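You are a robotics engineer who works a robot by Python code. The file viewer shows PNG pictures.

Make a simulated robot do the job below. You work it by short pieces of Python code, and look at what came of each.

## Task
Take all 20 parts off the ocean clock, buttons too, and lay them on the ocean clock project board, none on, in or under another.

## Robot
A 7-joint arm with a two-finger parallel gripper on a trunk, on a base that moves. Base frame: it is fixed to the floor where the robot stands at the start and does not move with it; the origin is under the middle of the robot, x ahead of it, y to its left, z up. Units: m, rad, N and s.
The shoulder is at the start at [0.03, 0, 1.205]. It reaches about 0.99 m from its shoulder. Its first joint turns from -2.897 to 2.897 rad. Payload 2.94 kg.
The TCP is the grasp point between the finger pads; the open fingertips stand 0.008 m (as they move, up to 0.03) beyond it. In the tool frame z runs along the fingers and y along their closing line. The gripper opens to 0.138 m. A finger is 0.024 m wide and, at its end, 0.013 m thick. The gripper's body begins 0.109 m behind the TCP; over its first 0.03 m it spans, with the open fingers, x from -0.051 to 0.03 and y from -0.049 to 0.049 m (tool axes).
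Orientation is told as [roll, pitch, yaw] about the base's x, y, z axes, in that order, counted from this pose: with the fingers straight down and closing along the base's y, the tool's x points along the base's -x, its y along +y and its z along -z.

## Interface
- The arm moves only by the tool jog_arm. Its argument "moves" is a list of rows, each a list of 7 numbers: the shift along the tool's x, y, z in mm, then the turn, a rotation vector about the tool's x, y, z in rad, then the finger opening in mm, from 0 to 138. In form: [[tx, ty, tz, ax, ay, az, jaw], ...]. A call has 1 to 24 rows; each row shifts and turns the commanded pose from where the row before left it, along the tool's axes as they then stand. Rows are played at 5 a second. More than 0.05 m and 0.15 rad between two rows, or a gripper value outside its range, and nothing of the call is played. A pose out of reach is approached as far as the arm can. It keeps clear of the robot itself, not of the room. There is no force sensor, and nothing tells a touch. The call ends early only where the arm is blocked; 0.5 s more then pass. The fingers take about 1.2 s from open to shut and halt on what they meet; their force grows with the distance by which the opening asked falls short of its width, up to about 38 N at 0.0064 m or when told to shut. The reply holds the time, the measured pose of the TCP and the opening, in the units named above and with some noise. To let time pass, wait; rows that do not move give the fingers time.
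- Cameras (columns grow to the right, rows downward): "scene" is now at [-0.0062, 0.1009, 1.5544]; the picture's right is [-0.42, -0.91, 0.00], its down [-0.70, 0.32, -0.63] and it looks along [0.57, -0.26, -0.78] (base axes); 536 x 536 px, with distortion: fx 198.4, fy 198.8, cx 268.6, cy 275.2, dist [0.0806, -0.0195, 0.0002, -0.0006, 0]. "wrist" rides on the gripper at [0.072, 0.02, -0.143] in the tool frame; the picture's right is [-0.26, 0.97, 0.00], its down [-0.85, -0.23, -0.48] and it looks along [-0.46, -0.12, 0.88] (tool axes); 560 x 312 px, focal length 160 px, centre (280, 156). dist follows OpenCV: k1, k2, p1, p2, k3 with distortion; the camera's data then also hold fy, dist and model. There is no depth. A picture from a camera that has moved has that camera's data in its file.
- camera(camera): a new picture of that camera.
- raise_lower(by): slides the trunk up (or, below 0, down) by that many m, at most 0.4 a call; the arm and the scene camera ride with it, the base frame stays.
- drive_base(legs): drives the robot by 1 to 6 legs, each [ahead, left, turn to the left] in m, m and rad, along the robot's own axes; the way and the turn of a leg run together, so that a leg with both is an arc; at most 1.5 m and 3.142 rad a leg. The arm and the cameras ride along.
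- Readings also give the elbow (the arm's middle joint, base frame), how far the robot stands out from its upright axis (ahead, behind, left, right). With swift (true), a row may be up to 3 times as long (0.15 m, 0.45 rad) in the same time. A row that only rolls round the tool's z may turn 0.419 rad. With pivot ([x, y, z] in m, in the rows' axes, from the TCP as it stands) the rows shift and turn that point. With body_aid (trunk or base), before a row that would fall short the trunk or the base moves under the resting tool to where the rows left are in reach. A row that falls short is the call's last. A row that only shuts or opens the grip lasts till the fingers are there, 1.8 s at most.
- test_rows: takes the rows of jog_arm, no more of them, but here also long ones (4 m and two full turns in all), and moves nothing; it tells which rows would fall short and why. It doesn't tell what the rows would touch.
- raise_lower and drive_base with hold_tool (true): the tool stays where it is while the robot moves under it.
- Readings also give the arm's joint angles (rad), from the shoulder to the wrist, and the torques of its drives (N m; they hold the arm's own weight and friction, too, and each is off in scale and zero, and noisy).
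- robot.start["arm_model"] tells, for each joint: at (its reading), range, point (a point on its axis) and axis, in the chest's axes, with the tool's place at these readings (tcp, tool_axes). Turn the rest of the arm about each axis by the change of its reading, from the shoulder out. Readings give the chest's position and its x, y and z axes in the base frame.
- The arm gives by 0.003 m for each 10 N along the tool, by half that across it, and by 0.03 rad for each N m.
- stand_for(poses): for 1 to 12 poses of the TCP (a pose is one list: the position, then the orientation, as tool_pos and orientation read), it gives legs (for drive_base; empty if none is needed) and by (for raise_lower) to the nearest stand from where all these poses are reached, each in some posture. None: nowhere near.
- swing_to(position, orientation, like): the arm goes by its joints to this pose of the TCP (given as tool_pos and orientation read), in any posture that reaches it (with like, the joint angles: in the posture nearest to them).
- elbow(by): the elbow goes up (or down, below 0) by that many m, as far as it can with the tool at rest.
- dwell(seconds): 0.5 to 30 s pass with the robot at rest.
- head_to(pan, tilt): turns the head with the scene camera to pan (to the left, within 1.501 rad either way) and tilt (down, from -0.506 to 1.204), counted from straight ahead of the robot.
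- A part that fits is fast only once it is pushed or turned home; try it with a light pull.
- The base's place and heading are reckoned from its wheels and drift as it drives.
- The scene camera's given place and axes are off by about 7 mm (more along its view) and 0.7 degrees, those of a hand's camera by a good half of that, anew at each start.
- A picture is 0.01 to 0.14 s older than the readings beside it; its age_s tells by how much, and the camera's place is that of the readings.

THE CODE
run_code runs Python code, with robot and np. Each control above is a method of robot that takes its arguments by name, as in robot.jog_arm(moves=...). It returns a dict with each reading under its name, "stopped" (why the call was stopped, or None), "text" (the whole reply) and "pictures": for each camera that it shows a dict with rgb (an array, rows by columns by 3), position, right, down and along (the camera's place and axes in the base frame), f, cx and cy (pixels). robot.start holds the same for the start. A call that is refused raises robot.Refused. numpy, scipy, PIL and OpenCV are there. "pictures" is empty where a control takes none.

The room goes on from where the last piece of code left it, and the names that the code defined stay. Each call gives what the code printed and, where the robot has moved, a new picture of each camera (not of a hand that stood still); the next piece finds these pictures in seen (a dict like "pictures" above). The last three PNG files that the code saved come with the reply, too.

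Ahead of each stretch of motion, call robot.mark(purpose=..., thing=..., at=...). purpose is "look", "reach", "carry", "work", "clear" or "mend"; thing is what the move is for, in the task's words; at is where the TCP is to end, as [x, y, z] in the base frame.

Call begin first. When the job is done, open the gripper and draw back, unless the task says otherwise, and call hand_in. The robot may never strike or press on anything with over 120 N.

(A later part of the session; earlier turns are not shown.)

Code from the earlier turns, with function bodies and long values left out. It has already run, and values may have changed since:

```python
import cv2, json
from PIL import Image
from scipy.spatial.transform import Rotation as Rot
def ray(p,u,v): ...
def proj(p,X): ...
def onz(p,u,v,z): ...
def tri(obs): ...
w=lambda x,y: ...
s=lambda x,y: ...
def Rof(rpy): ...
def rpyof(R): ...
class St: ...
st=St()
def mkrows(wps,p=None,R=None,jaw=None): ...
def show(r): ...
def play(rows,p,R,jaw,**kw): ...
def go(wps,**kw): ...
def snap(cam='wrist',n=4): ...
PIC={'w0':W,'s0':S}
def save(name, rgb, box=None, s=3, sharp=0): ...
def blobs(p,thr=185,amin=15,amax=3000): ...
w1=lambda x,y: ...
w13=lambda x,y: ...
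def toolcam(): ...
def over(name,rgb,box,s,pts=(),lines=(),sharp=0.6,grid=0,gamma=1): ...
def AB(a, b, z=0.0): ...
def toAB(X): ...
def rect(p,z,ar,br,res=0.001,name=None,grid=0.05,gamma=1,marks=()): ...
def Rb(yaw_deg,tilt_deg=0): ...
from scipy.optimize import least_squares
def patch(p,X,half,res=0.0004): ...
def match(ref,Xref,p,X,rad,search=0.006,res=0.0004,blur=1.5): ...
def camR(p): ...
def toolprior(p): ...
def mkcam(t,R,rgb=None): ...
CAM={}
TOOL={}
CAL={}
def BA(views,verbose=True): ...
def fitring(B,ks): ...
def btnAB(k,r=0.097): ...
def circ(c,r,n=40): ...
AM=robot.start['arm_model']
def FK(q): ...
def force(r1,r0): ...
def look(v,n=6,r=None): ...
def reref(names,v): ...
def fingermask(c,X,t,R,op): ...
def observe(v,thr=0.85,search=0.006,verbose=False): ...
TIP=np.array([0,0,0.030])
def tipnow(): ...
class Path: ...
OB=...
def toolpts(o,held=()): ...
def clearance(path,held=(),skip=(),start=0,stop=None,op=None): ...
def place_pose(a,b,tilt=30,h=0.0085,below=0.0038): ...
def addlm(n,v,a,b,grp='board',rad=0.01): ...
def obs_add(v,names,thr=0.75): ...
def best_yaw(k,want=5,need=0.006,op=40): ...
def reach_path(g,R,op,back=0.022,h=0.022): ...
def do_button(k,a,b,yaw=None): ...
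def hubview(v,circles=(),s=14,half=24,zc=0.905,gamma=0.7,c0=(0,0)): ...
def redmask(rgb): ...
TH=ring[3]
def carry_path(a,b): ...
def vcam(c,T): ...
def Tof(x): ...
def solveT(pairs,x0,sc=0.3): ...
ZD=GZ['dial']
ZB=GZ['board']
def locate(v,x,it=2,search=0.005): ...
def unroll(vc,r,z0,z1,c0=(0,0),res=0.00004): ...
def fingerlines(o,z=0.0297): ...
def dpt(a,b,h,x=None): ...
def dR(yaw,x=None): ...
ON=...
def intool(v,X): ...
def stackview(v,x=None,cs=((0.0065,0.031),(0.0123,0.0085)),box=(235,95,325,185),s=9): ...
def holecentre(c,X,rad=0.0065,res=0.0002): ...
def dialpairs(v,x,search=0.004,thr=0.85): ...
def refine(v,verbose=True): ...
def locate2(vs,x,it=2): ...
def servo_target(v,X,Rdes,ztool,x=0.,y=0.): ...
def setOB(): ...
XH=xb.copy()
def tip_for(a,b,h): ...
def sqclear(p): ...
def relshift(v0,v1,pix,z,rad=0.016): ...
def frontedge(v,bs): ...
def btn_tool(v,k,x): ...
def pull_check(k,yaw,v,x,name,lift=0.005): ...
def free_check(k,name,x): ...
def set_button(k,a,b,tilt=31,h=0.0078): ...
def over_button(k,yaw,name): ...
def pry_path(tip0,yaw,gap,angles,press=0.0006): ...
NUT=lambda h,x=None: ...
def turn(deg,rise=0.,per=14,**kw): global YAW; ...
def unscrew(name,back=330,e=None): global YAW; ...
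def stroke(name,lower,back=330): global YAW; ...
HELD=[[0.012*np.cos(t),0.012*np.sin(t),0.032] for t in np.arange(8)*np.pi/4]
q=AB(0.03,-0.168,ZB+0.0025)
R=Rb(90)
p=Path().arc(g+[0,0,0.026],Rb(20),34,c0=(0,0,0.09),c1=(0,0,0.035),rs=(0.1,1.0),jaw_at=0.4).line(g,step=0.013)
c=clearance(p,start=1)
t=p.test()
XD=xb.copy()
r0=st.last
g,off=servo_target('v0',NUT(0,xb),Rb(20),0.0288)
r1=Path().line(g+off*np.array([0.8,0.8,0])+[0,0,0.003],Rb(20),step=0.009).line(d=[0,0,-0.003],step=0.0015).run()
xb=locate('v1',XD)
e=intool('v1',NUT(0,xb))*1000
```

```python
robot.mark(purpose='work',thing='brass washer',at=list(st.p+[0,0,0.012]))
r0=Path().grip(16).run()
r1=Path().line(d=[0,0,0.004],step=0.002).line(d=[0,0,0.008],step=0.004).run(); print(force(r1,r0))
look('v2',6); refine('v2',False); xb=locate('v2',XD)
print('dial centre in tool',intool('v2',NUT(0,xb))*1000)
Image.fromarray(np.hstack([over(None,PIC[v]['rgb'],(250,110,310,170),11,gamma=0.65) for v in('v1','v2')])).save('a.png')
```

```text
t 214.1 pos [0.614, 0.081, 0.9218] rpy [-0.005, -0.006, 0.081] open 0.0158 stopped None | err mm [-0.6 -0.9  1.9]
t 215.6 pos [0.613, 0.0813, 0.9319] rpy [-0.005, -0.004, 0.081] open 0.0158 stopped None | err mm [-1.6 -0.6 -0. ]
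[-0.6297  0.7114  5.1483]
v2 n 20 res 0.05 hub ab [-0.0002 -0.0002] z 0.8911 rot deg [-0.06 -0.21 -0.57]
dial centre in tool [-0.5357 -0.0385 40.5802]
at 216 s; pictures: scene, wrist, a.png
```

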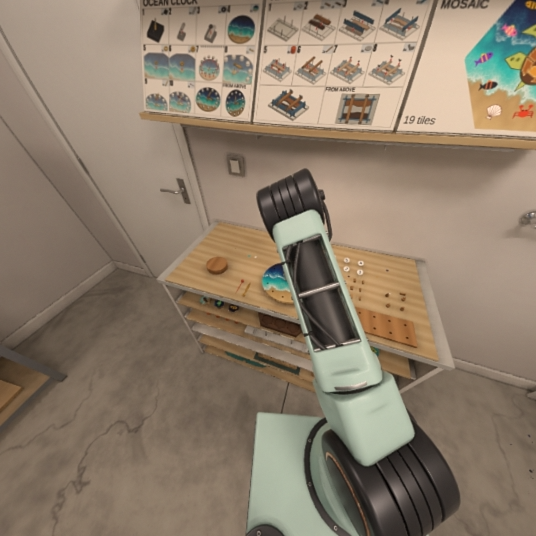

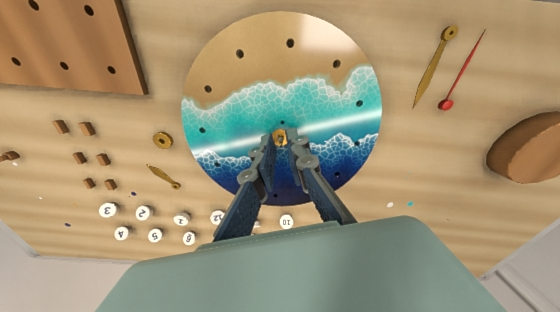

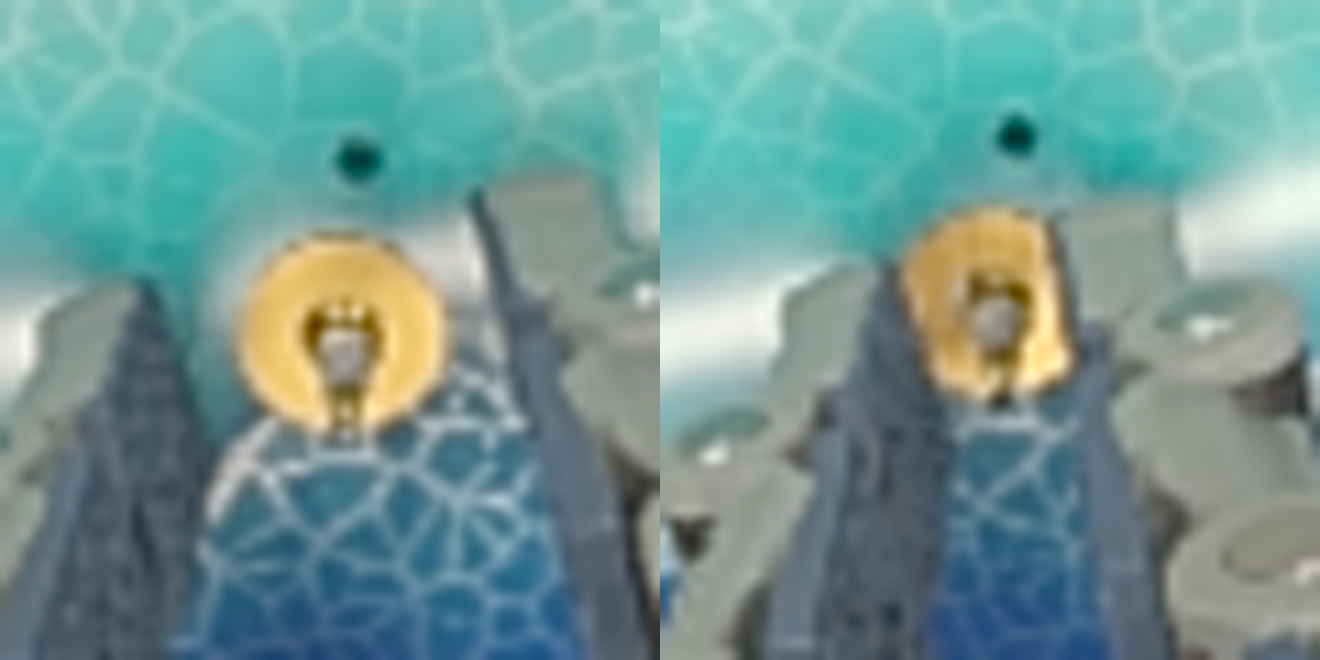

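```python
robot.mark(purpose='mend',thing='brass washer',at=list(st.p-[0,0,0.011]))
r0=st.last
r1=Path().line(d=[0,0,-0.004],jaw=26.5,step=0.002).line(d=[0,0,-0.005],step=0.005).line(d=[0,0,-0.0038],step=0.002).run(); print(force(r1,r0))
look('v3',6); refine('v3',False); xb=locate('v3',XD)
e=intool('v3',NUT(0,xb))*1000; print('dial centre in tool',e, 'tilt',np.degrees(Rot.from_matrix(TOOL['v3'][1].T@dR(20,xb)).as_rotvec()))
if abs(e[1])<0.8:
    r2=Path().grip(20.5).run(); print(force(r2,r0))
    look('v4',6); refine('v4',False); xb=locate('v4',XD); print('dial centre in tool',intool('v4',NUT(0,xb))*1000)
    Image.fromarray(np.hstack([over(None,PIC[v]['rgb'],(255,115,305,165),14,gamma=0.65) for v in('v3','v4')])).save('a.png')
```

```text
t 216.8 pos [0.6146, 0.0817, 0.921] rpy [-0.005, -0.006, 0.081] open 0.0265 stopped None | err mm [-0.  -0.2  1.9]
[ 2.1346  0.5808 -6.2793]
v3 n 21 res 0.07 hub ab [-0.0003 -0.0003] z 0.8904 rot deg [-0.15 -0.11 -0.54]
dial centre in tool [-0.2147 -0.4077 30.1298] tilt [-0.0834  0.1868  0.7957]
t 217.4 pos [0.6135, 0.0823, 0.9205] rpy [-0.001, -0.007, 0.082] open 0.0182 stopped None | err mm [-1.1  0.4  1.4]
[ 0.0848 -0.9935 -5.0194]
v4 n 21 res 0.06 hub ab [-0.0003 -0.0004] z 0.8905 rot deg [-0.19 -0.26 -0.52]
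dial centre in tool [ 0.0003 -0.7581 30.4737]
at 217 s; pictures: scene, wrist, a.png
```

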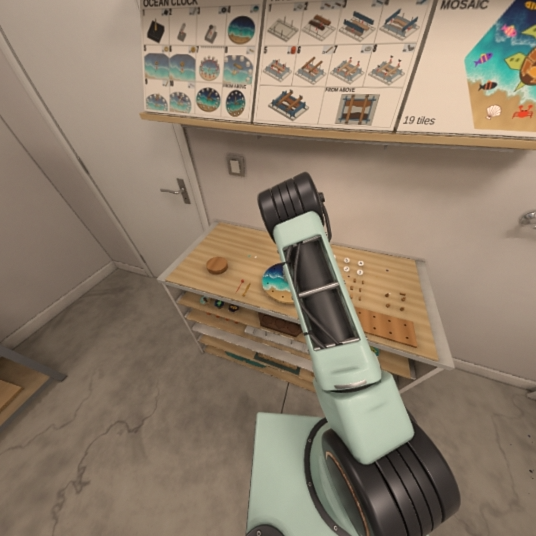

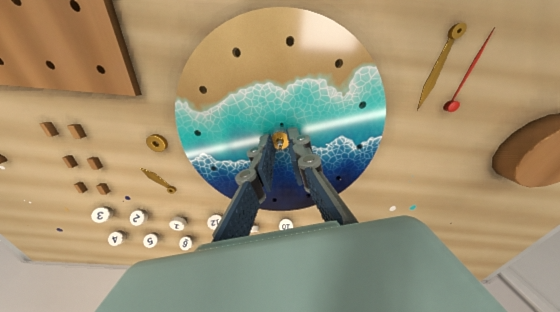

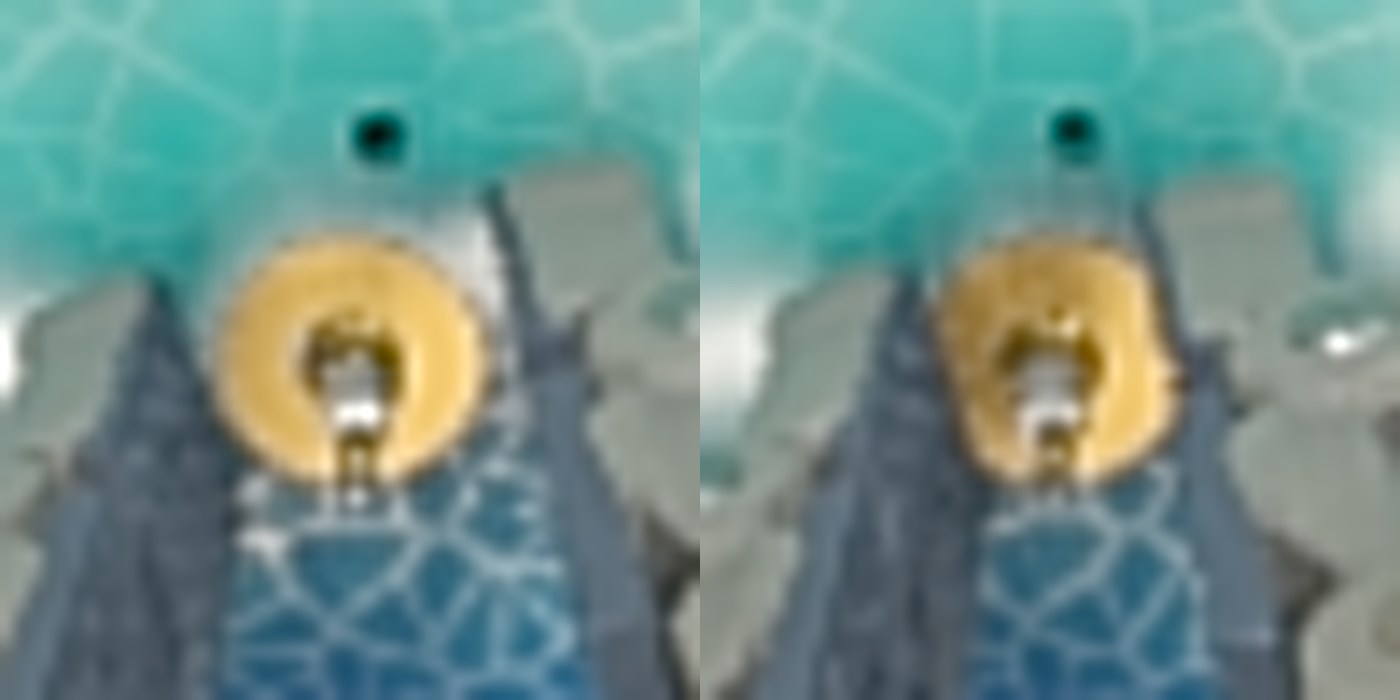

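```python
r1=Path().line(d=[0,0,0.008],step=0.003).run()
look('v5',6); refine('v5',False); xb=locate('v5',XD); print('dial centre in tool',intool('v5',NUT(0,xb))*1000)
Image.fromarray(np.hstack([over(None,PIC['v4']['rgb'],(255,115,305,165),14,gamma=0.65),stackview('v5',xb,cs=((0.011,0.0015),),box=(255,115,305,165),s=14)])).save('a.png')
```

```text
t 218.4 pos [0.6147, 0.0812, 0.9264] rpy [-0.001, -0.005, 0.082] open 0.0207 stopped None | err mm [ 0.1 -0.7 -0.7]
v5 n 20 res 0.06 hub ab [-0.0003 -0.0004] z 0.8906 rot deg [-0.14 -0.14 -0.55]
dial centre in tool [-0.3382  0.3905 35.4955]
at 218 s; pictures: scene, wrist, a.png
```

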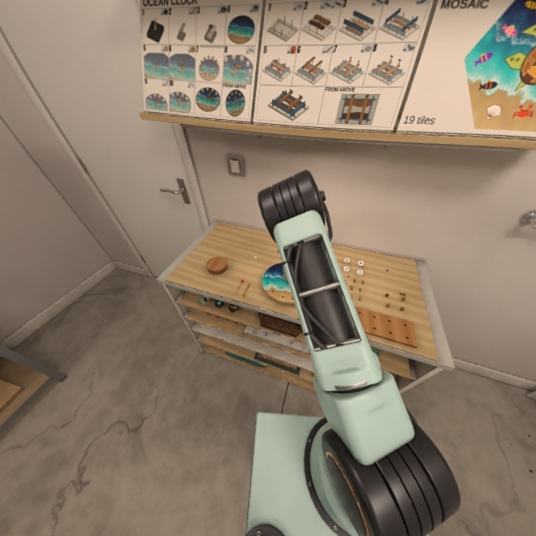

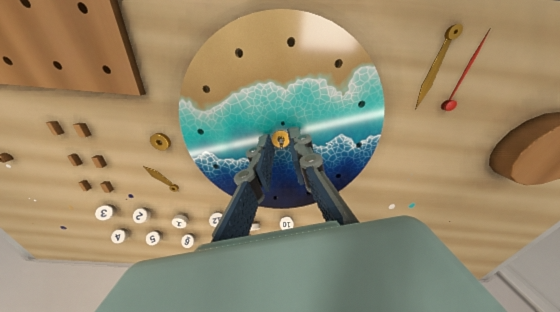

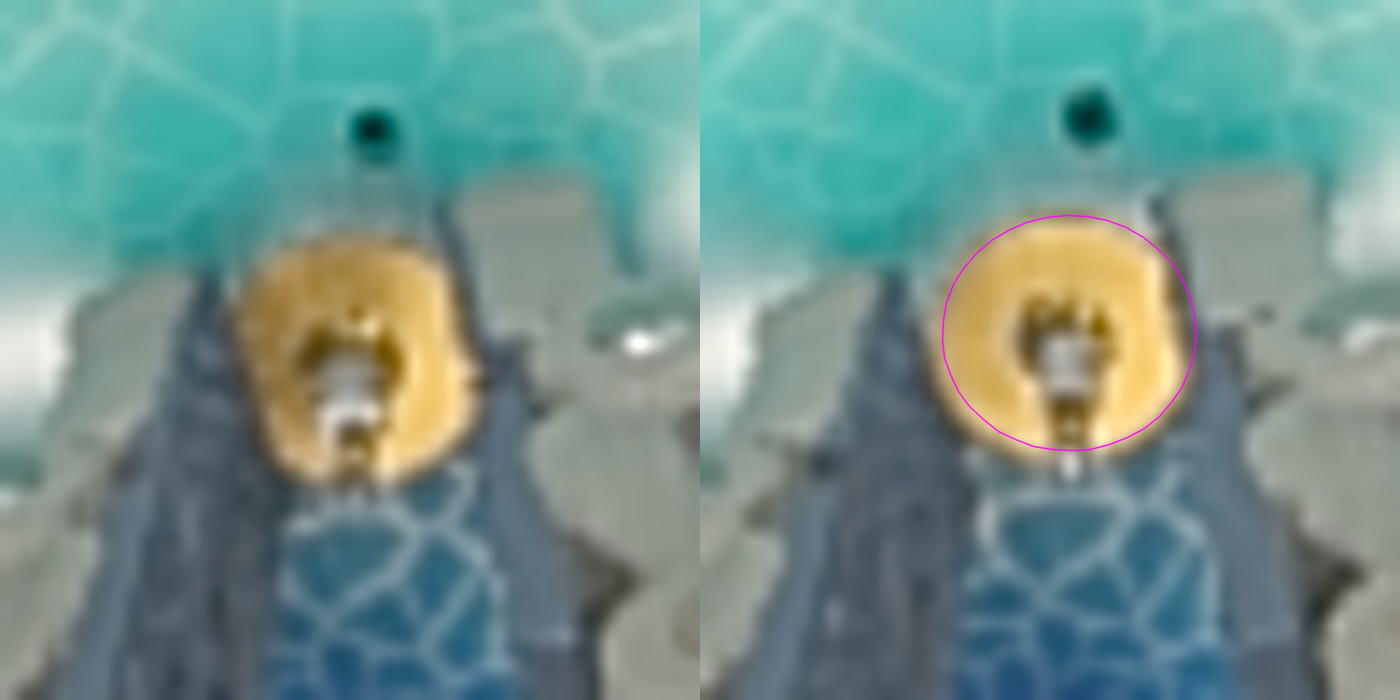

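```python
TC=mkcam(CAL['Et'],CAL['ER'])
def profile(v,sy,xp=0.012):
    o=PIC[v]['tool'][2]; yy=np.arange(-0.006,0.030,0.0001); zz=np.arange(-0.02,0.040,0.0001)
    Z,Y=np.meshgrid(zz,yy,indexing='ij'); X=np.stack([np.full_like(Y,xp),sy*(o/2+Y),Z],-1)
    uv=proj(TC,X.reshape(-1,3)).reshape(*Y.shape,2).astype(np.float32)
    return cv2.remap(np.asarray(PIC[v]['rgb'],np.float32),uv[...,0],uv[...,1],cv2.INTER_CUBIC)
def deco(im):
    im=np.ascontiguousarray((255*(np.clip(im,0,255)/255)**0.6).astype(np.uint8))
    for z in(0,10,20,25,30,35): y=(z+20)*10; cv2.line(im,(0,y),(25,y),(255,0,255),1); cv2.line(im,(335,y),(360,y),(255,0,255),1); cv2.putText(im,str(z),(28,y+4),0,0.4,(255,0,255),1)
    for y in(0,13): cv2.line(im,(60+y*10,560),(60+y*10,600),(255,0,255),1)
    return im
grpA=['h6','h10','k7','h5','h4','u9']; grpB=['r5','r6','r7','r8','r9','w7','u10']
Image.fromarray(np.hstack([deco(np.mean([profile(v,sy) for v in g_],0)) for g_ in(grpA,grpB) for sy in(1,-1)])).save('a.png')
```

```text
at 218 s; pictures: a.png
```

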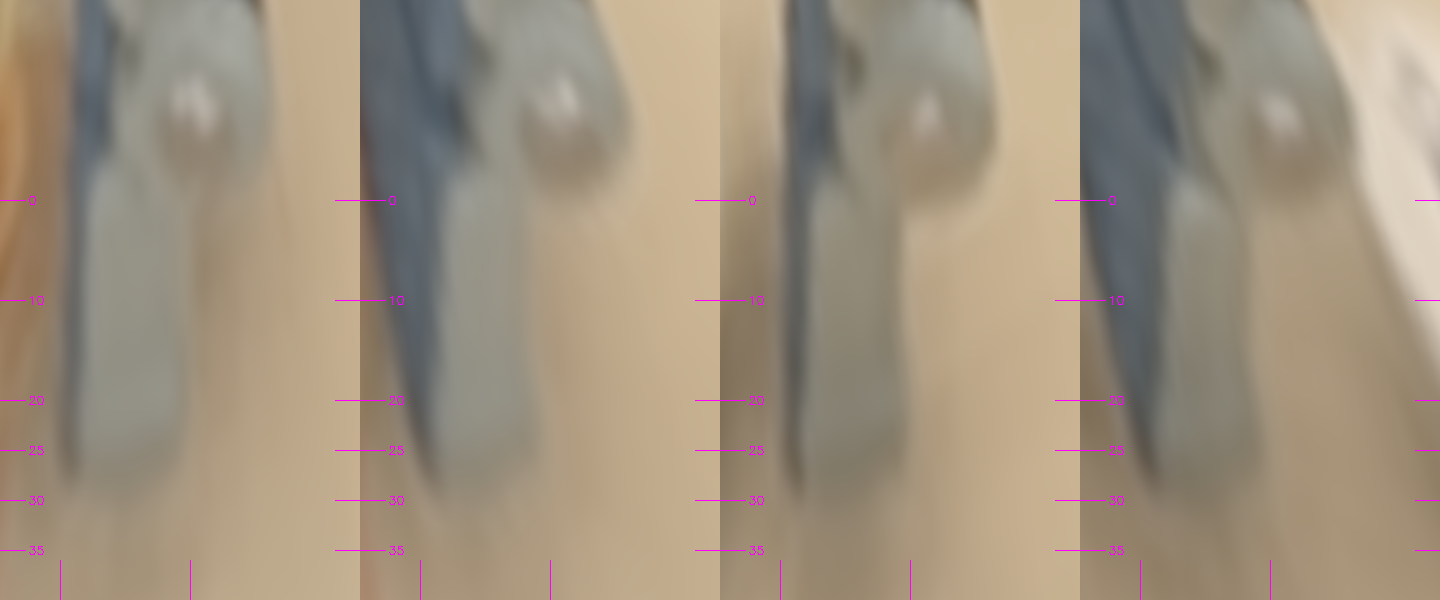

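```python
robot.mark(purpose='mend',thing='brass washer',at=list(st.p-[0,0,0.005]))
r0=st.last
def meas(v,n=10):
    look(v,n); refine(v,False); x=locate(v,XD); e=intool(v,NUT(0,x))*1000; print('dial centre in tool',e); return e,x
r1=Path().line(d=[0,0,-0.001],jaw=25.5).line(d=[0,0,-0.0041],step=0.0014).run(); print(force(r1,r0))
e,xb=meas('v6')
Image.fromarray(stackview('v6',xb,cs=(),box=(255,115,305,165),s=14)).save('a.png')
```

```text
t 219.4 pos [0.6141, 0.0817, 0.9214] rpy [-0.001, -0.005, 0.082] open 0.0257 stopped None | err mm [-0.5 -0.2 -0.6]
[ 0.0216 -0.2559 -0.6562]
v6 n 21 res 0.07 hub ab [-0.0004 -0.0003] z 0.8908 rot deg [-0.16 -0.31 -0.53]
dial centre in tool [-0.1511 -0.5238 30.4498]
at 219 s; pictures: scene, wrist, a.png
```

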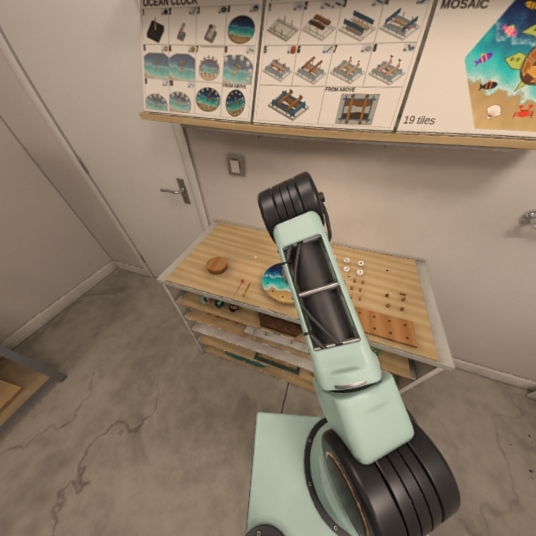

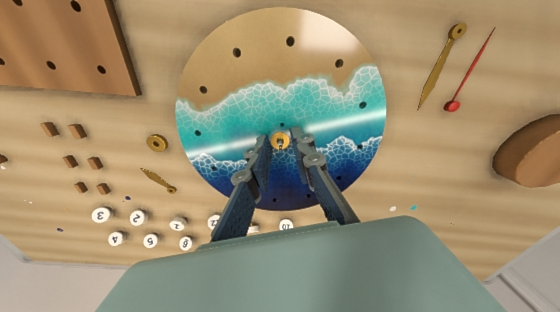

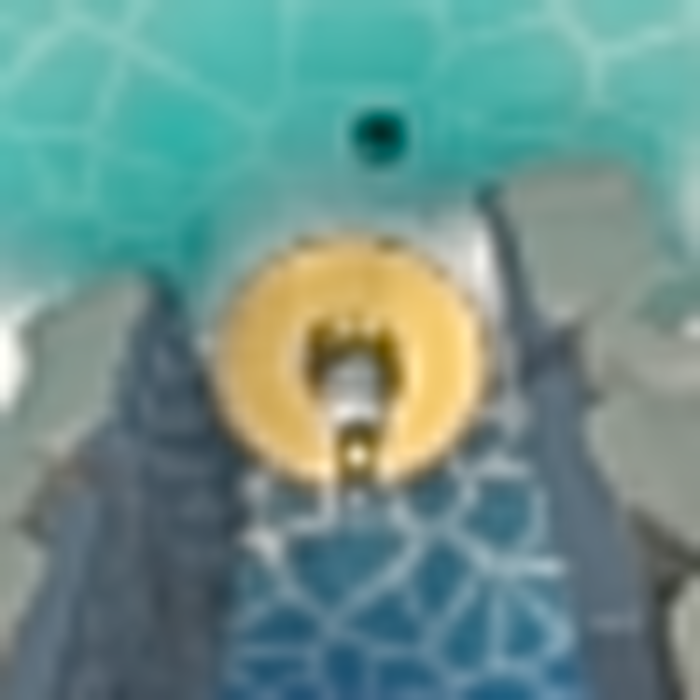

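```python
r0=st.last
r1=Path().line(d=st.R@np.array([0,-0.0005,0.0003])).grip(20.6).run(); print(force(r1,r0))
e,xb=meas('v7')
Image.fromarray(np.hstack([over(None,PIC[v]['rgb'],(255,115,305,165),14,gamma=0.65) for v in('v6','v7')])).save('a.png')
```

```text
t 220.1 pos [0.615, 0.0811, 0.9215] rpy [-0.001, -0.005, 0.082] open 0.0207 stopped None | err mm [ 0.3 -0.3 -0.2]
[-0.3154 -0.1901  0.5107]
v7 n 21 res 0.07 hub ab [-0.0001 -0.0003] z 0.8912 rot deg [-0.12 -0.4  -0.59]
dial centre in tool [-0.0342  0.4422 30.3156]
at 220 s; pictures: scene, wrist, a.png
```

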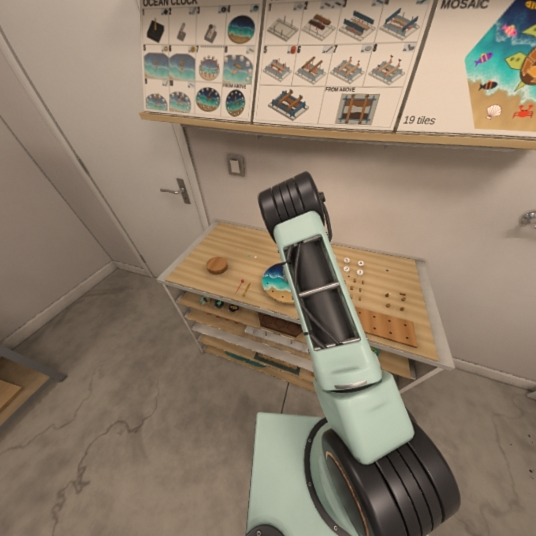

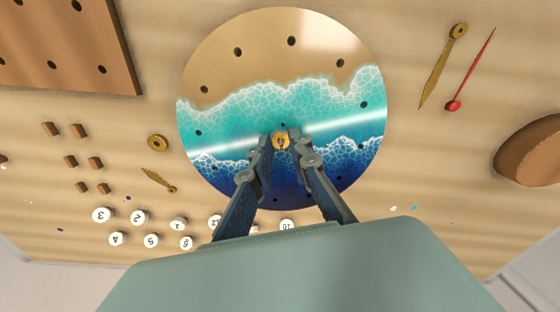

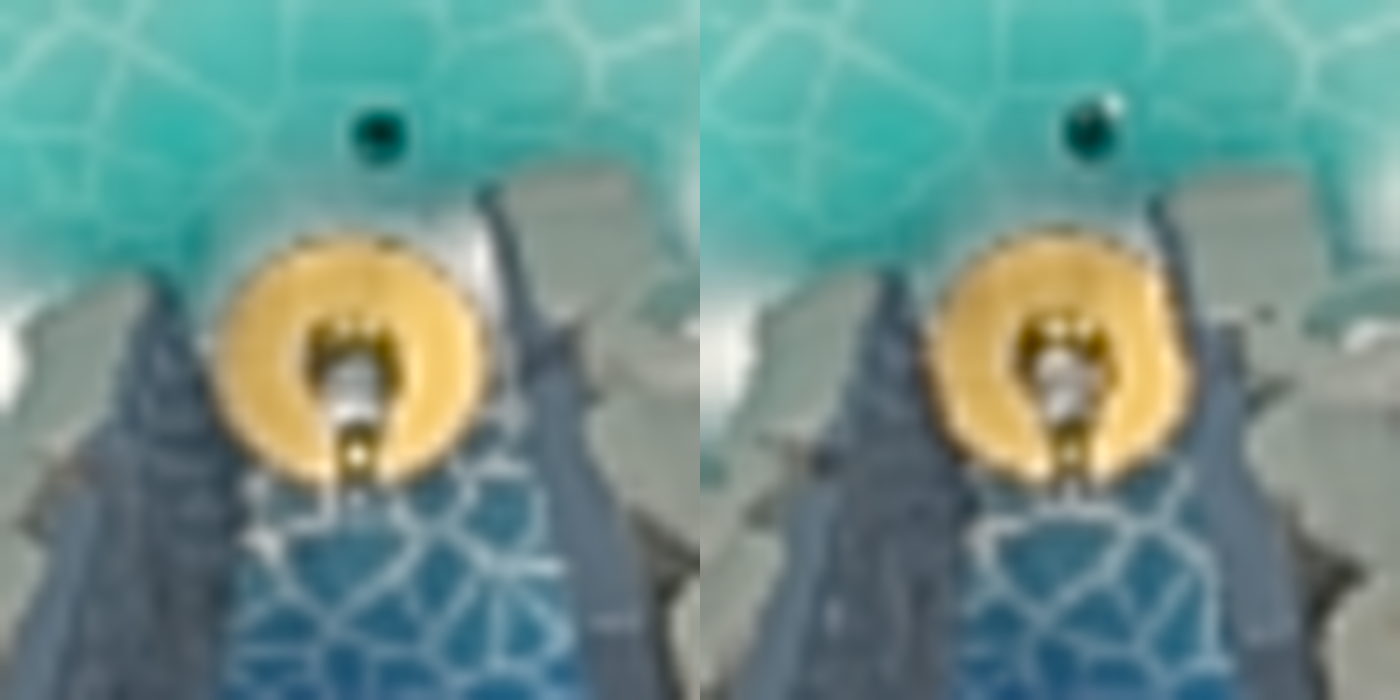

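```python
r0=st.last
r1=Path().grip(17.4).run(); print(force(r1,r0))
e,xb=meas('v8')
Image.fromarray(np.hstack([over(None,PIC[v]['rgb'],(255,115,305,165),14,gamma=0.65) for v in('v7','v8')])).save('a.png')
```

```text
t 220.7 pos [0.615, 0.0811, 0.9217] rpy [-0.001, -0.005, 0.082] open 0.0176 stopped None | err mm [ 0.3 -0.3 -0. ]
[ 0.38    0.1236 -1.1651]
v8 n 21 res 0.07 hub ab [-0.     -0.0002] z 0.8909 rot deg [-0.13 -0.21 -0.61]
dial centre in tool [-0.0089  0.4759 30.6937]
at 221 s; pictures: scene, wrist, a.png
```

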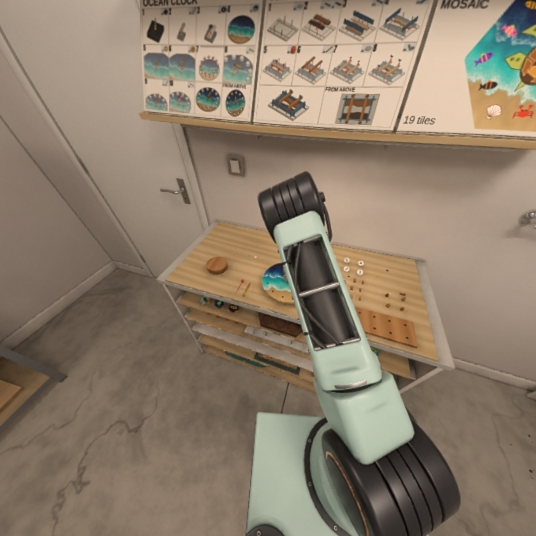

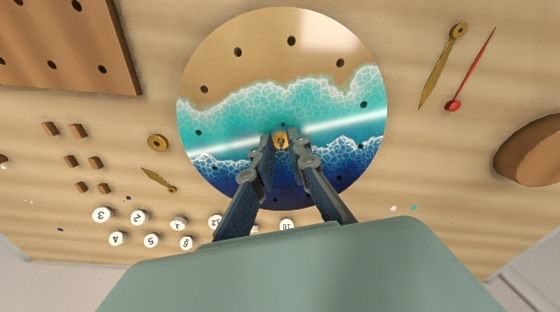

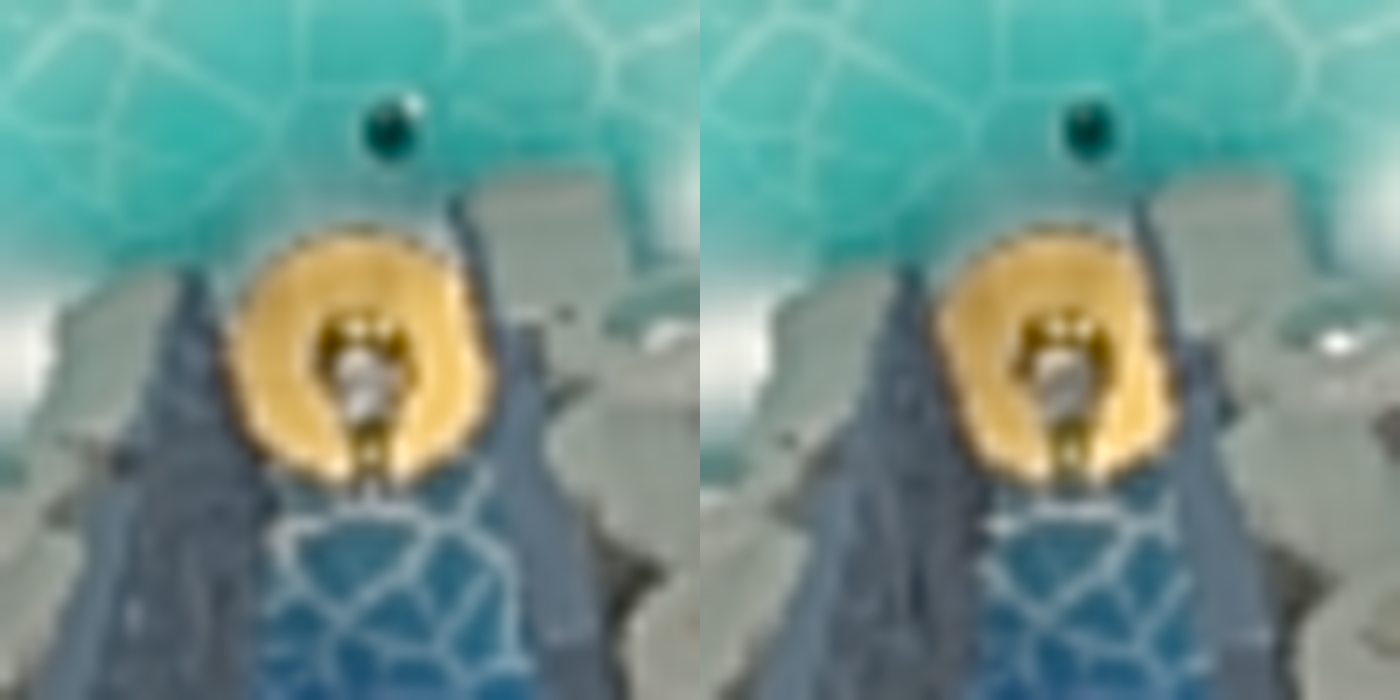

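```python
def Rh(yaw=0,pitch=0,roll=0,s=1):
    "fingers level along the board's a (turned by yaw), nose down by pitch; closing line upright; s=1: tool y up"
    M=np.array([[0,0,1],[s,0,0],[0,s,0]],float)
    return Rot.from_euler('z',TH+np.radians(yaw)).as_matrix()@Rot.from_euler('y',np.radians(pitch)).as_matrix()@M@Rot.from_euler('z',np.radians(roll)).as_matrix()
print(np.linalg.det(Rh()),Rh())
def pose(tip,R): return [float(x) for x in (*(tip-R@TIP),*rpyof(R))]
def test_to(poses):
    rows=[]; p,R=st.p,st.R
    for tip,Q in poses:
        t=tip-Q@TIP; rows.append([float(x) for x in (*(R.T@(t-p)*1000),*Rot.from_matrix(R.T@Q).as_rotvec(),30)]); p,R=t,Q
    return robot.test_rows(moves=rows)['text']
for s in(1,-1):
    R1=Rh(10,45,0,s); R2=Rh(30,15,0,s); R3=Rh(30,32,0,s)
    ps=[(AB(-0.02,0,ZD+0.08),Rb(10)),(AB(-0.16,0,ZD+0.05),Rh(0,30,0,s)),(AB(-0.145,0,ZD-0.005),Rh(0,6,0,s)),(AB(-0.095,0,ZD-0.005),Rh(0,0,0,s)),(AB(-0.095,0,ZD+0.05),Rh(0,0,0,s)),
        (AB(0.13,0.14,ZB+0.008)-R1[:,2]*0.215,R1),(AB(0.30,0.43,ZB+0.005)-R2[:,2]*0.215,R2),(AB(0.10,0.31,ZB+0.025),R3)]
    print(s,test_to(ps)); print(robot.stand_for(poses=[pose(*x) for x in ps[2:]])['text'])
xh=np.r_[XH[:2],0.0007,np.radians([0.85,-0.4,-1.2])]
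def rimstrip(v,x):
    vc=vcam(CAM[v],Tof(x)); H=AB(0,0,0); a0=np.arctan2(*(vc['position']-H)[1::-1]); th=a0+np.linspace(-0.7,0.5,500); zz=np.arange(0.005,-0.02,-0.00005)
    Z,T_=np.meshgrid(zz,th,indexing='ij'); X=np.stack([H[0]+0.12*np.cos(T_),H[1]+0.12*np.sin(T_),ZD+Z],-1)
    uv=proj(vc,X.reshape(-1,3)).reshape(*Z.shape,2).astype(np.float32)
    im=np.ascontiguousarray(np.clip(cv2.remap(np.asarray(vc['rgb'],np.float32),uv[...,0],uv[...,1],cv2.INTER_CUBIC),0,255).astype(np.uint8))
    for z in range(4,-20,-2): y=int((5-z)*20); cv2.line(im,(0,y),(14,y),(255,0,255),1); cv2.putText(im,str(z),(16,y+4),0,0.4,(255,0,255),1)
    return im
Image.fromarray(np.hstack([rimstrip(v,xh) for v in('h5','h4','h10')])).save('a.png')
```

```text
1.0 [[ 0.2678  0.      0.9635]
 [ 0.9635  0.     -0.2678]
 [ 0.      1.      0.    ]]
1 every row is in reach
legs: [[0.075, 0.0, 0.0]]
by: 0.0
-1 every row is in reach
legs: [[0.075, 0.0, 0.0]]
by: 0.0
at 221 s; pictures: scene, wrist, a.png
```

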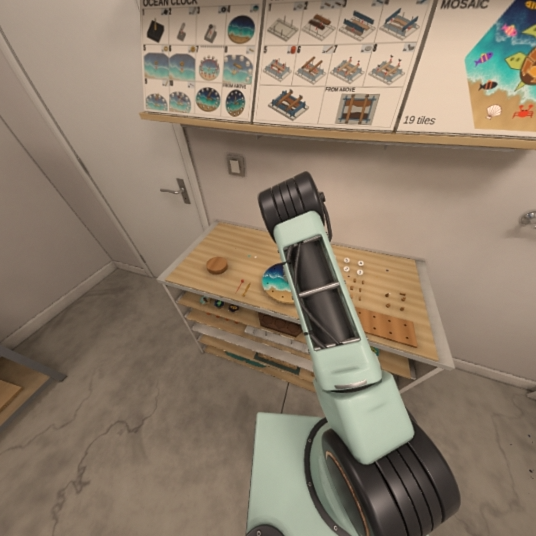

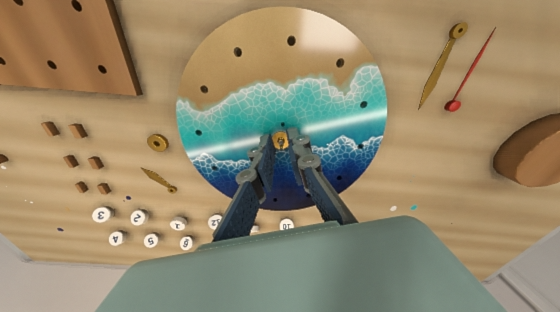

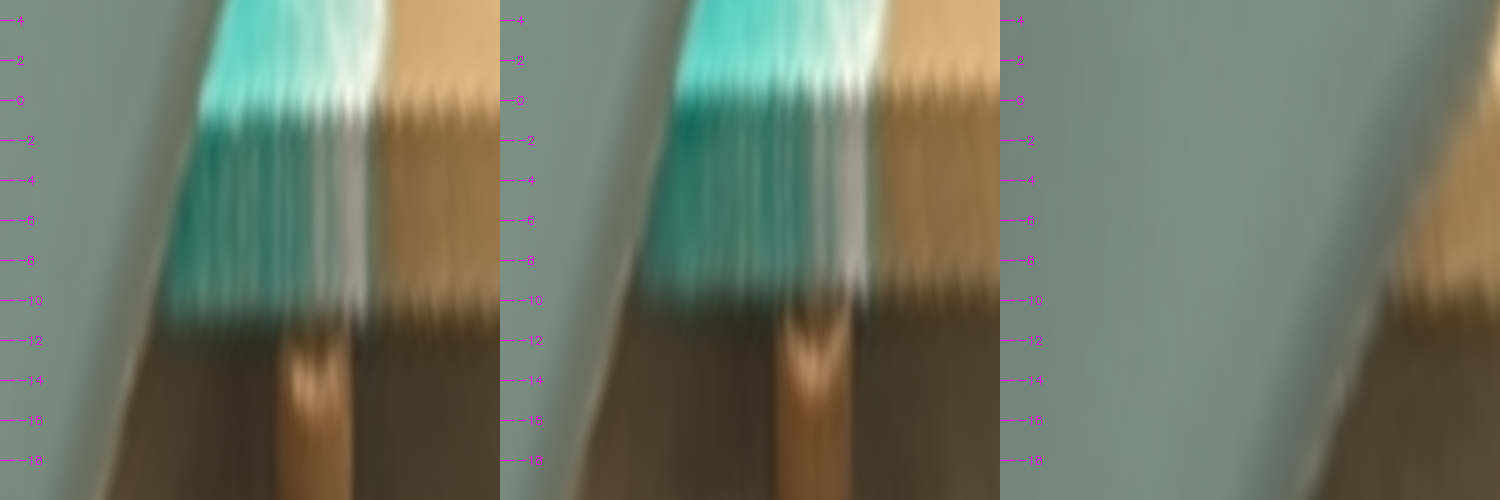

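```python
def bodypts(o):
    Pn=[]
    for sy in(-1,1):
        for x in(-0.012,0.012):
            Pn+=[[x,sy*(o/2),0.030],[x,sy*(o/2+0.013),0.030]]
            for t in np.linspace(-1,1,5): Pn.append([x,sy*(o/2+0.0135+0.0075*np.cos(t)),-0.010+0.0075*np.sin(t)])
            for t in np.linspace(-1,1,5): Pn.append([x*1.2,sy*(o/2+0.017+0.011*np.cos(t)),-0.048+0.011*np.sin(t)])
        for x in(-0.051,0.03):
            for z in(-0.109,-0.14,-0.19): Pn.append([x,sy*0.052,z])
    Pn+=[[0.072+dx,0.02+dy,-0.143+dz] for dx in(-0.022,0.025) for dy in(-0.025,0.025) for dz in(0.012,-0.03)]
    Pn+=[[0.05*np.cos(t),0.05*np.sin(t),z] for t in np.arange(8)*np.pi/4 for z in(-0.22,-0.28)]
    return np.array(Pn)
def clear2(path,held=None,skip=(),start=0,op=None,board=True):
    best={}; Pl=path.P[start:]
    for i,((p0,Ra,j0),(p1,R1,j1)) in enumerate(zip(Pl[:-1],Pl[1:])):
        for u in(0.34,0.67,1):
            R=Ra@Rot.from_rotvec(u*Rot.from_matrix(Ra.T@R1).as_rotvec()).as_matrix(); t=p0+(p1-p0)*u-R@TIP
            L=bodypts(j1/1000 if op is None else op)
            if held is not None: L=np.vstack([L,held])
            X=t+L@R.T; ab=toAB(X); ds={}
            for n,(a0,b0,a1,b1,rr,top) in OB.items():
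                if n in skip: continue
                A=np.array([a0,b0]); D=np.array([a1,b1])-A; w=np.clip((ab-A)@D/max(D@D,1e-12),0,1)
                dh=np.linalg.norm(ab-A-w[:,None]*D,axis=1)-rr; dv=X[:,2]-top
                ds[n]=np.where((dh>0)&(dv>0),np.hypot(dh,dv),np.maximum(dh,dv)).min()
            if board:
                dh=-0.160-ab[:,0]; dv=X[:,2]-ZB; ds['board']=np.where((dh>0)&(dv>0),np.hypot(dh,dv),np.maximum(dh,dv)).min()
            for n,d in ds.items():
                if n not in best or d<best[n][0]: best[n]=(round(float(d)*1000,1),i+start+1)
    return sorted([(v[0],n,v[1]) for n,v in best.items()])[:3]
ON.pop('washer'); OB.pop('washer',None); setOB()
def low_pad(a,h,pitch,o,back=0.):
    "tip place for which the lower pad's point 'back' behind its end is at (a, h over the board)"
    R=Rh(0,pitch); return AB(a,0,ZB+h)+R[:,1]*o/2+R[:,2]*back,R
gp,Rp=low_pad(-0.140,0.0145,11,0.018)
p=Path().line(d=[0,0,0.012],jaw=24,step=0.012).line(d=[0,0,0.026],step=0.026)
p.arc(gp,Rp,18,c0=AB(-0.10,0,0.09)-AB(0,0),c1=AB(-0.07,0,0.03)-AB(0,0),rs=(0,0.92),wmax=0.148,jaw_at=0.3)
print(len(p.rows()),p.test(),clear2(p,start=2))
```

```text
23 would fall short: row 13, 14, 15, 16, 17, 18, 19, 22 (row 13: joint 4, 5 at its end (1 is at the shoulder); short by 0.009 m and 0.052 rad; another posture of the arm reaches the last pose; with body_aid the robot looks for a place from which the rows are in reach) [(1.7, 'board', 23), (16.9, 'dial', 23), (81.1, 'post2', 23)]
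at 221 s; pictures: scene, wrist
```

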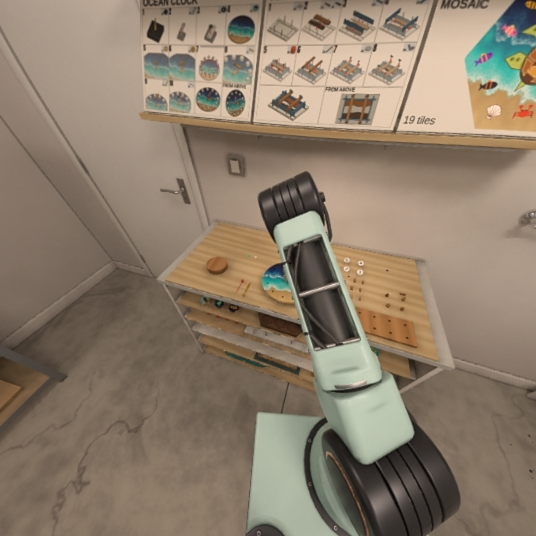

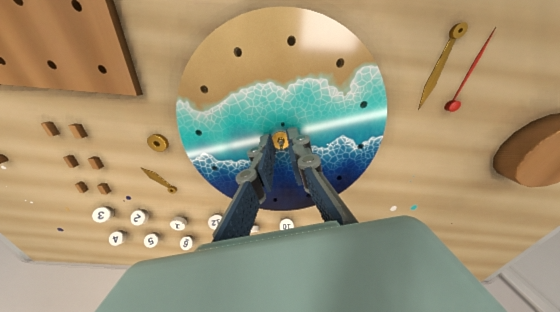

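```python
CH=np.array([0.0012,-0.0006,1.2039]); RNG=np.array(AM['range'])
def IK(tip,R,q0,w=0.002,ch=CH):
    t=tip-R@TIP-ch
    def f(q):
        p,Q,_,_=FK(q); mid=RNG.mean(1); half=(RNG[:,1]-RNG[:,0])/2
        return np.r_[(p-t)*10,Rot.from_matrix(Q@R.T).as_rotvec()*3,w*(q-q0)*10,w*10*((q-mid)/half)**3]
    s=least_squares(f,np.clip(q0,RNG[:,0]+1e-3,RNG[:,1]-1e-3),bounds=(RNG[:,0],RNG[:,1])); return s.x,np.abs(s.fun[:6]).max()
qnow=np.array(st.last['joint angles']); print(qnow)
R1=Rh(10,45); R2=Rh(30,15); R3=Rh(30,32)
keys=[(gp,Rp),(AB(-0.095,0,ZD-0.005),Rh(0,0)),(AB(-0.095,0,ZD+0.05),Rh(0,0)),(AB(0.13,0.14,ZB+0.008)-R1[:,2]*0.215,R1),(AB(0.30,0.43,ZB+0.005)-R2[:,2]*0.215,R2),(AB(0.10,0.31,ZB+0.025),R3)]
for q0 in([-0.8,1,0,2,1,-1.2,0],[-0.8,1,0,2,-2,1.2,0],[-0.8,1,0,2,-1,-1.2,0],[-0.8,1,-1,2,2,1.2,0],[0,1,1,2,2,1.2,0]):
    q=np.array(q0,float); print()
    for tip,R in keys:
        q,e=IK(tip,R,q); print(np.round(q,2),round(e,3),np.round(FK(q)[3][3]+CH,2))
def variant(c0,c1,rs,s=1,mid=None):
    g_,R_=gp,Rh(0,11,0,s)
    p=Path().line(d=[0,0,0.012],jaw=24,step=0.012).line(d=[0,0,0.026],step=0.026)
    return p.arc(g_,R_,18,c0=AB(*c0)-AB(0,0),c1=AB(*c1)-AB(0,0),rs=rs,wmax=0.148,jaw_at=0.3)
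for s in(1,-1):
  for c0,c1,rs in[((-0.03,0,0.03),(-0.04,0,0.06),(0,0.92)),((-0.14,0,0.02),(-0.04,0,0.05),(0,1)),((-0.03,0.1,0.04),(-0.04,0.05,0.06),(0,0.92))]:
    p=variant(c0,c1,rs,s); print(s,len(p.rows()),p.test()[:130],clear2(p,start=2))
```

```text
[-0.435  0.96  -0.48   1.393  0.501  0.904 -0.264]

[-0.77  1.27  0.09  2.25  1.06 -1.64  1.86] 0.0 [0.28 0.25 1.28]
[-0.9   1.42 -0.11  2.07  1.14 -1.62  1.93] 0.0 [0.26 0.28 1.22]
[-1.    1.28 -0.2   2.21  1.17 -1.52  1.96] 0.0 [0.23 0.29 1.28]
[-1.19  0.69 -0.84  2.    0.79 -0.01  1.52] 0.0 [0.15 0.22 1.47]
[-0.84  1.38 -0.54  1.25  0.47 -0.6   1.83] 0.0 [0.28 0.26 1.24]
[-0.75  1.25 -0.39  1.28  0.33 -0.29  1.76] 0.0 [0.3  0.23 1.29]

[-1.17  1.29 -0.23  2.25 -1.92  1.28 -1.12] 0.0 [0.18 0.32 1.27]
[-1.19  1.49 -0.33  2.07 -1.83  1.33 -1.1 ] 0.0 [0.17 0.33 1.2 ]
[-1.26  1.36 -0.41  2.21 -1.86  1.26 -1.09] 0.0 [0.15 0.34 1.25]
[-1.18  0.69 -0.83  2.   -2.24  0.01 -1.73] 0.0 [0.15 0.22 1.47]
[-0.84  1.38 -0.54  1.25 -2.67  0.6  -1.31] 0.0 [0.28 0.26 1.24]
[-0.69  1.23 -0.3   1.28 -2.72  0.31 -1.56] 0.0 [0.31 0.21 1.29]

[-0.32  1.38  0.43  2.25  0.78 -2.01  1.57] 0.001 [0.37 0.13 1.24]
[-0.6   1.42  0.12  2.07  0.94 -1.88  1.78] 0.0 [0.33 0.21 1.22]
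[-0.78  1.25 -0.02  2.21  1.06 -1.72  1.86] 0.0 [0.28 0.25 1.28]
[-0.42  0.52  0.11  2.    1.41 -0.47  0.6 ] 0.001 [0.22 0.09 1.5 ]
[-0.42  1.3   0.18  1.25  0.36 -0.78  1.2 ] 0.0 [0.35 0.15 1.27]
[-0.46  1.2   0.09  1.28  0.63 -0.43  1.05] 0.0 [0.34 0.16 1.3 ]

[-2.22  2.01 -0.87  2.25  2.64  0.01  1.29] 0.001 [-0.14  0.27  1.03]
[-2.02  2.06 -0.83  2.07  2.06 -0.32  1.89] 0.001 [-0.08  0.29  1.01]
[-1.88  1.81 -0.83  2.21  1.58 -0.49  2.18] 0.0 [-0.05  0.33  1.09]
[-1.19  0.69 -0.84  2.    0.86 -0.01  1.45] 0.0 [0.15 0.22 1.47]
[-0.83  1.37 -0.52  1.25  0.47 -0.6   1.81] 0.0 [0.29 0.25 1.25]
[-0.74  1.24 -0.38  1.28  0.34 -0.29  1.74] 0.0 [0.3  0.23 1.29]

[ 0.68  2.06  0.84  2.3   2.6   2.01 -2.88] 0.25 [ 0.29 -0.17  1.01]
[ 0.62  2.06  0.81  2.11  2.46  2.01 -2.82] 0.158 [ 0.3  -0.16  1.01]
[ 0.67  2.06  0.91  2.23  2.42  2.01 -2.98] 0.144 [ 0.29 -0.17  1.02]
[ 0.58  2.06  1.32  2.2   2.86  1.72 -3.  ] 1.579 [ 0.31 -0.14  1.03]
[ 0.13  1.97  1.47  1.22  2.86  0.87 -3.  ] 0.191 [ 0.36 -0.01  1.06]
[ 0.18  2.04  1.46  1.26  2.86  0.85 -3.  ] 0.806 [ 0.35 -0.02  1.04]
1 23 would fall short: row 14, 15, 16, 17, 18 (row 14: joint 4 at its end (1 is at the shoulder); short by 0.008 m and 0.07 rad; anothe [(1.7, 'board', 23), (16.9, 'dial', 23), (81.1, 'post2', 23)]
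1 21 would fall short: row 13, 14, 15, 16, 17, 18, 19, 20, 21 (row 13: joint 4, 5 at its end (1 is at the shoulder); short by 0.01 m an [(1.7, 'board', 21), (16.9, 'dial', 21), (81.1, 'post2', 21)]
1 23 every row is in reach [(1.7, 'board', 23), (16.9, 'dial', 23), (81.1, 'post2', 23)]
-1 19 every row is in reach [(1.7, 'board', 19), (16.9, 'dial', 19), (81.1, 'post2', 19)]
-1 17 every row is in reach [(1.7, 'board', 17), (16.9, 'dial', 17), (81.1, 'post2', 17)]
-1 19 every row is in reach [(1.7, 'board', 19), (16.9, 'dial', 19), (81.1, 'post2', 19)]
at 221 s; pictures: scene, wrist
```

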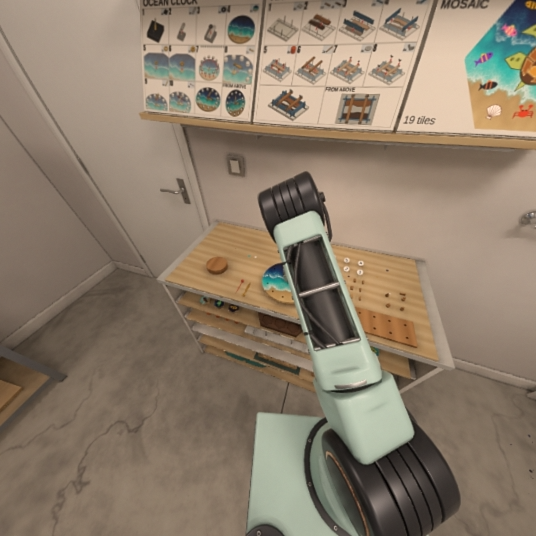

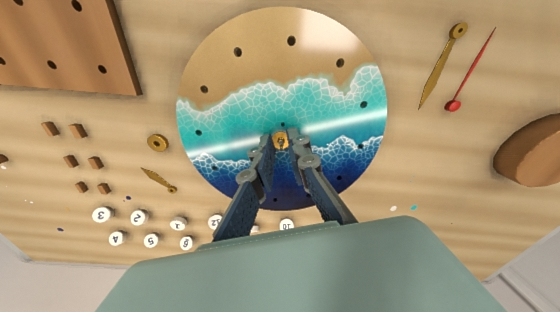

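```python
gp,Rp=low_pad(-0.145,0.020,11,0.018)
p=variant((-0.03,0.1,0.04),(-0.04,0.05,0.06),(0,0.92),1); t=p.test(); print(len(p.rows()),t,clear2(p,start=2))
assert t.startswith('every row')
robot.mark(purpose='reach',thing='dial',at=list(AB(-0.128,0,ZD-0.005)))
r=p.run(); print(r['text'])
c=look('x0',8)
Lq=[proj(c,circ(dpt(0,0,z),0.12,120)) for z in(0,-0.01)]
over('a.png',c['rgb'],(130,40,430,270),5,lines=Lq,gamma=0.7);
```

```text
23 every row is in reach [(7.2, 'board', 23), (23.1, 'dial', 23), (86.3, 'post2', 23)]
t 226.0 pos [0.447, 0.1273, 0.8961] rpy [1.382, -0.007, -1.837] open 0.0176 stopped None | err mm [-0.4 -0.6  0.1]
clock: 226.0
tool_pos: [0.447, 0.1273, 0.8961]
orientation: [1.382, -0.007, -1.837]
opening: 0.0176
joint angles: [-0.379, 1.363, 0.391, 2.265, 0.831, -1.976, 1.625]
joint torques: [-0.26, -15.8, 1.94, 0.21, -0.04, -1.51, -0.1]
elbow: [0.3593, 0.1448, 1.2512]
joints allow a turn about the tool's z of: [1.396, -5.061]
trunk travel left (down, up): [-0.425, 0.029]
robot x, y, heading: [0.0, 0.0019, 0.004]
stands out: [0.481, 0.283, 0.283, 0.283]
chest position: [-0.0007, 0.0005, 1.2063]
chest axes: [[1.0, 0.0, -0.0001], [0.0, 1.0, -0.0001], [0.0001, 0.0001, 1.0]]
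head pan, tilt: [0.051, 0.798]
at 226 s; pictures: scene, wrist, a.png
```

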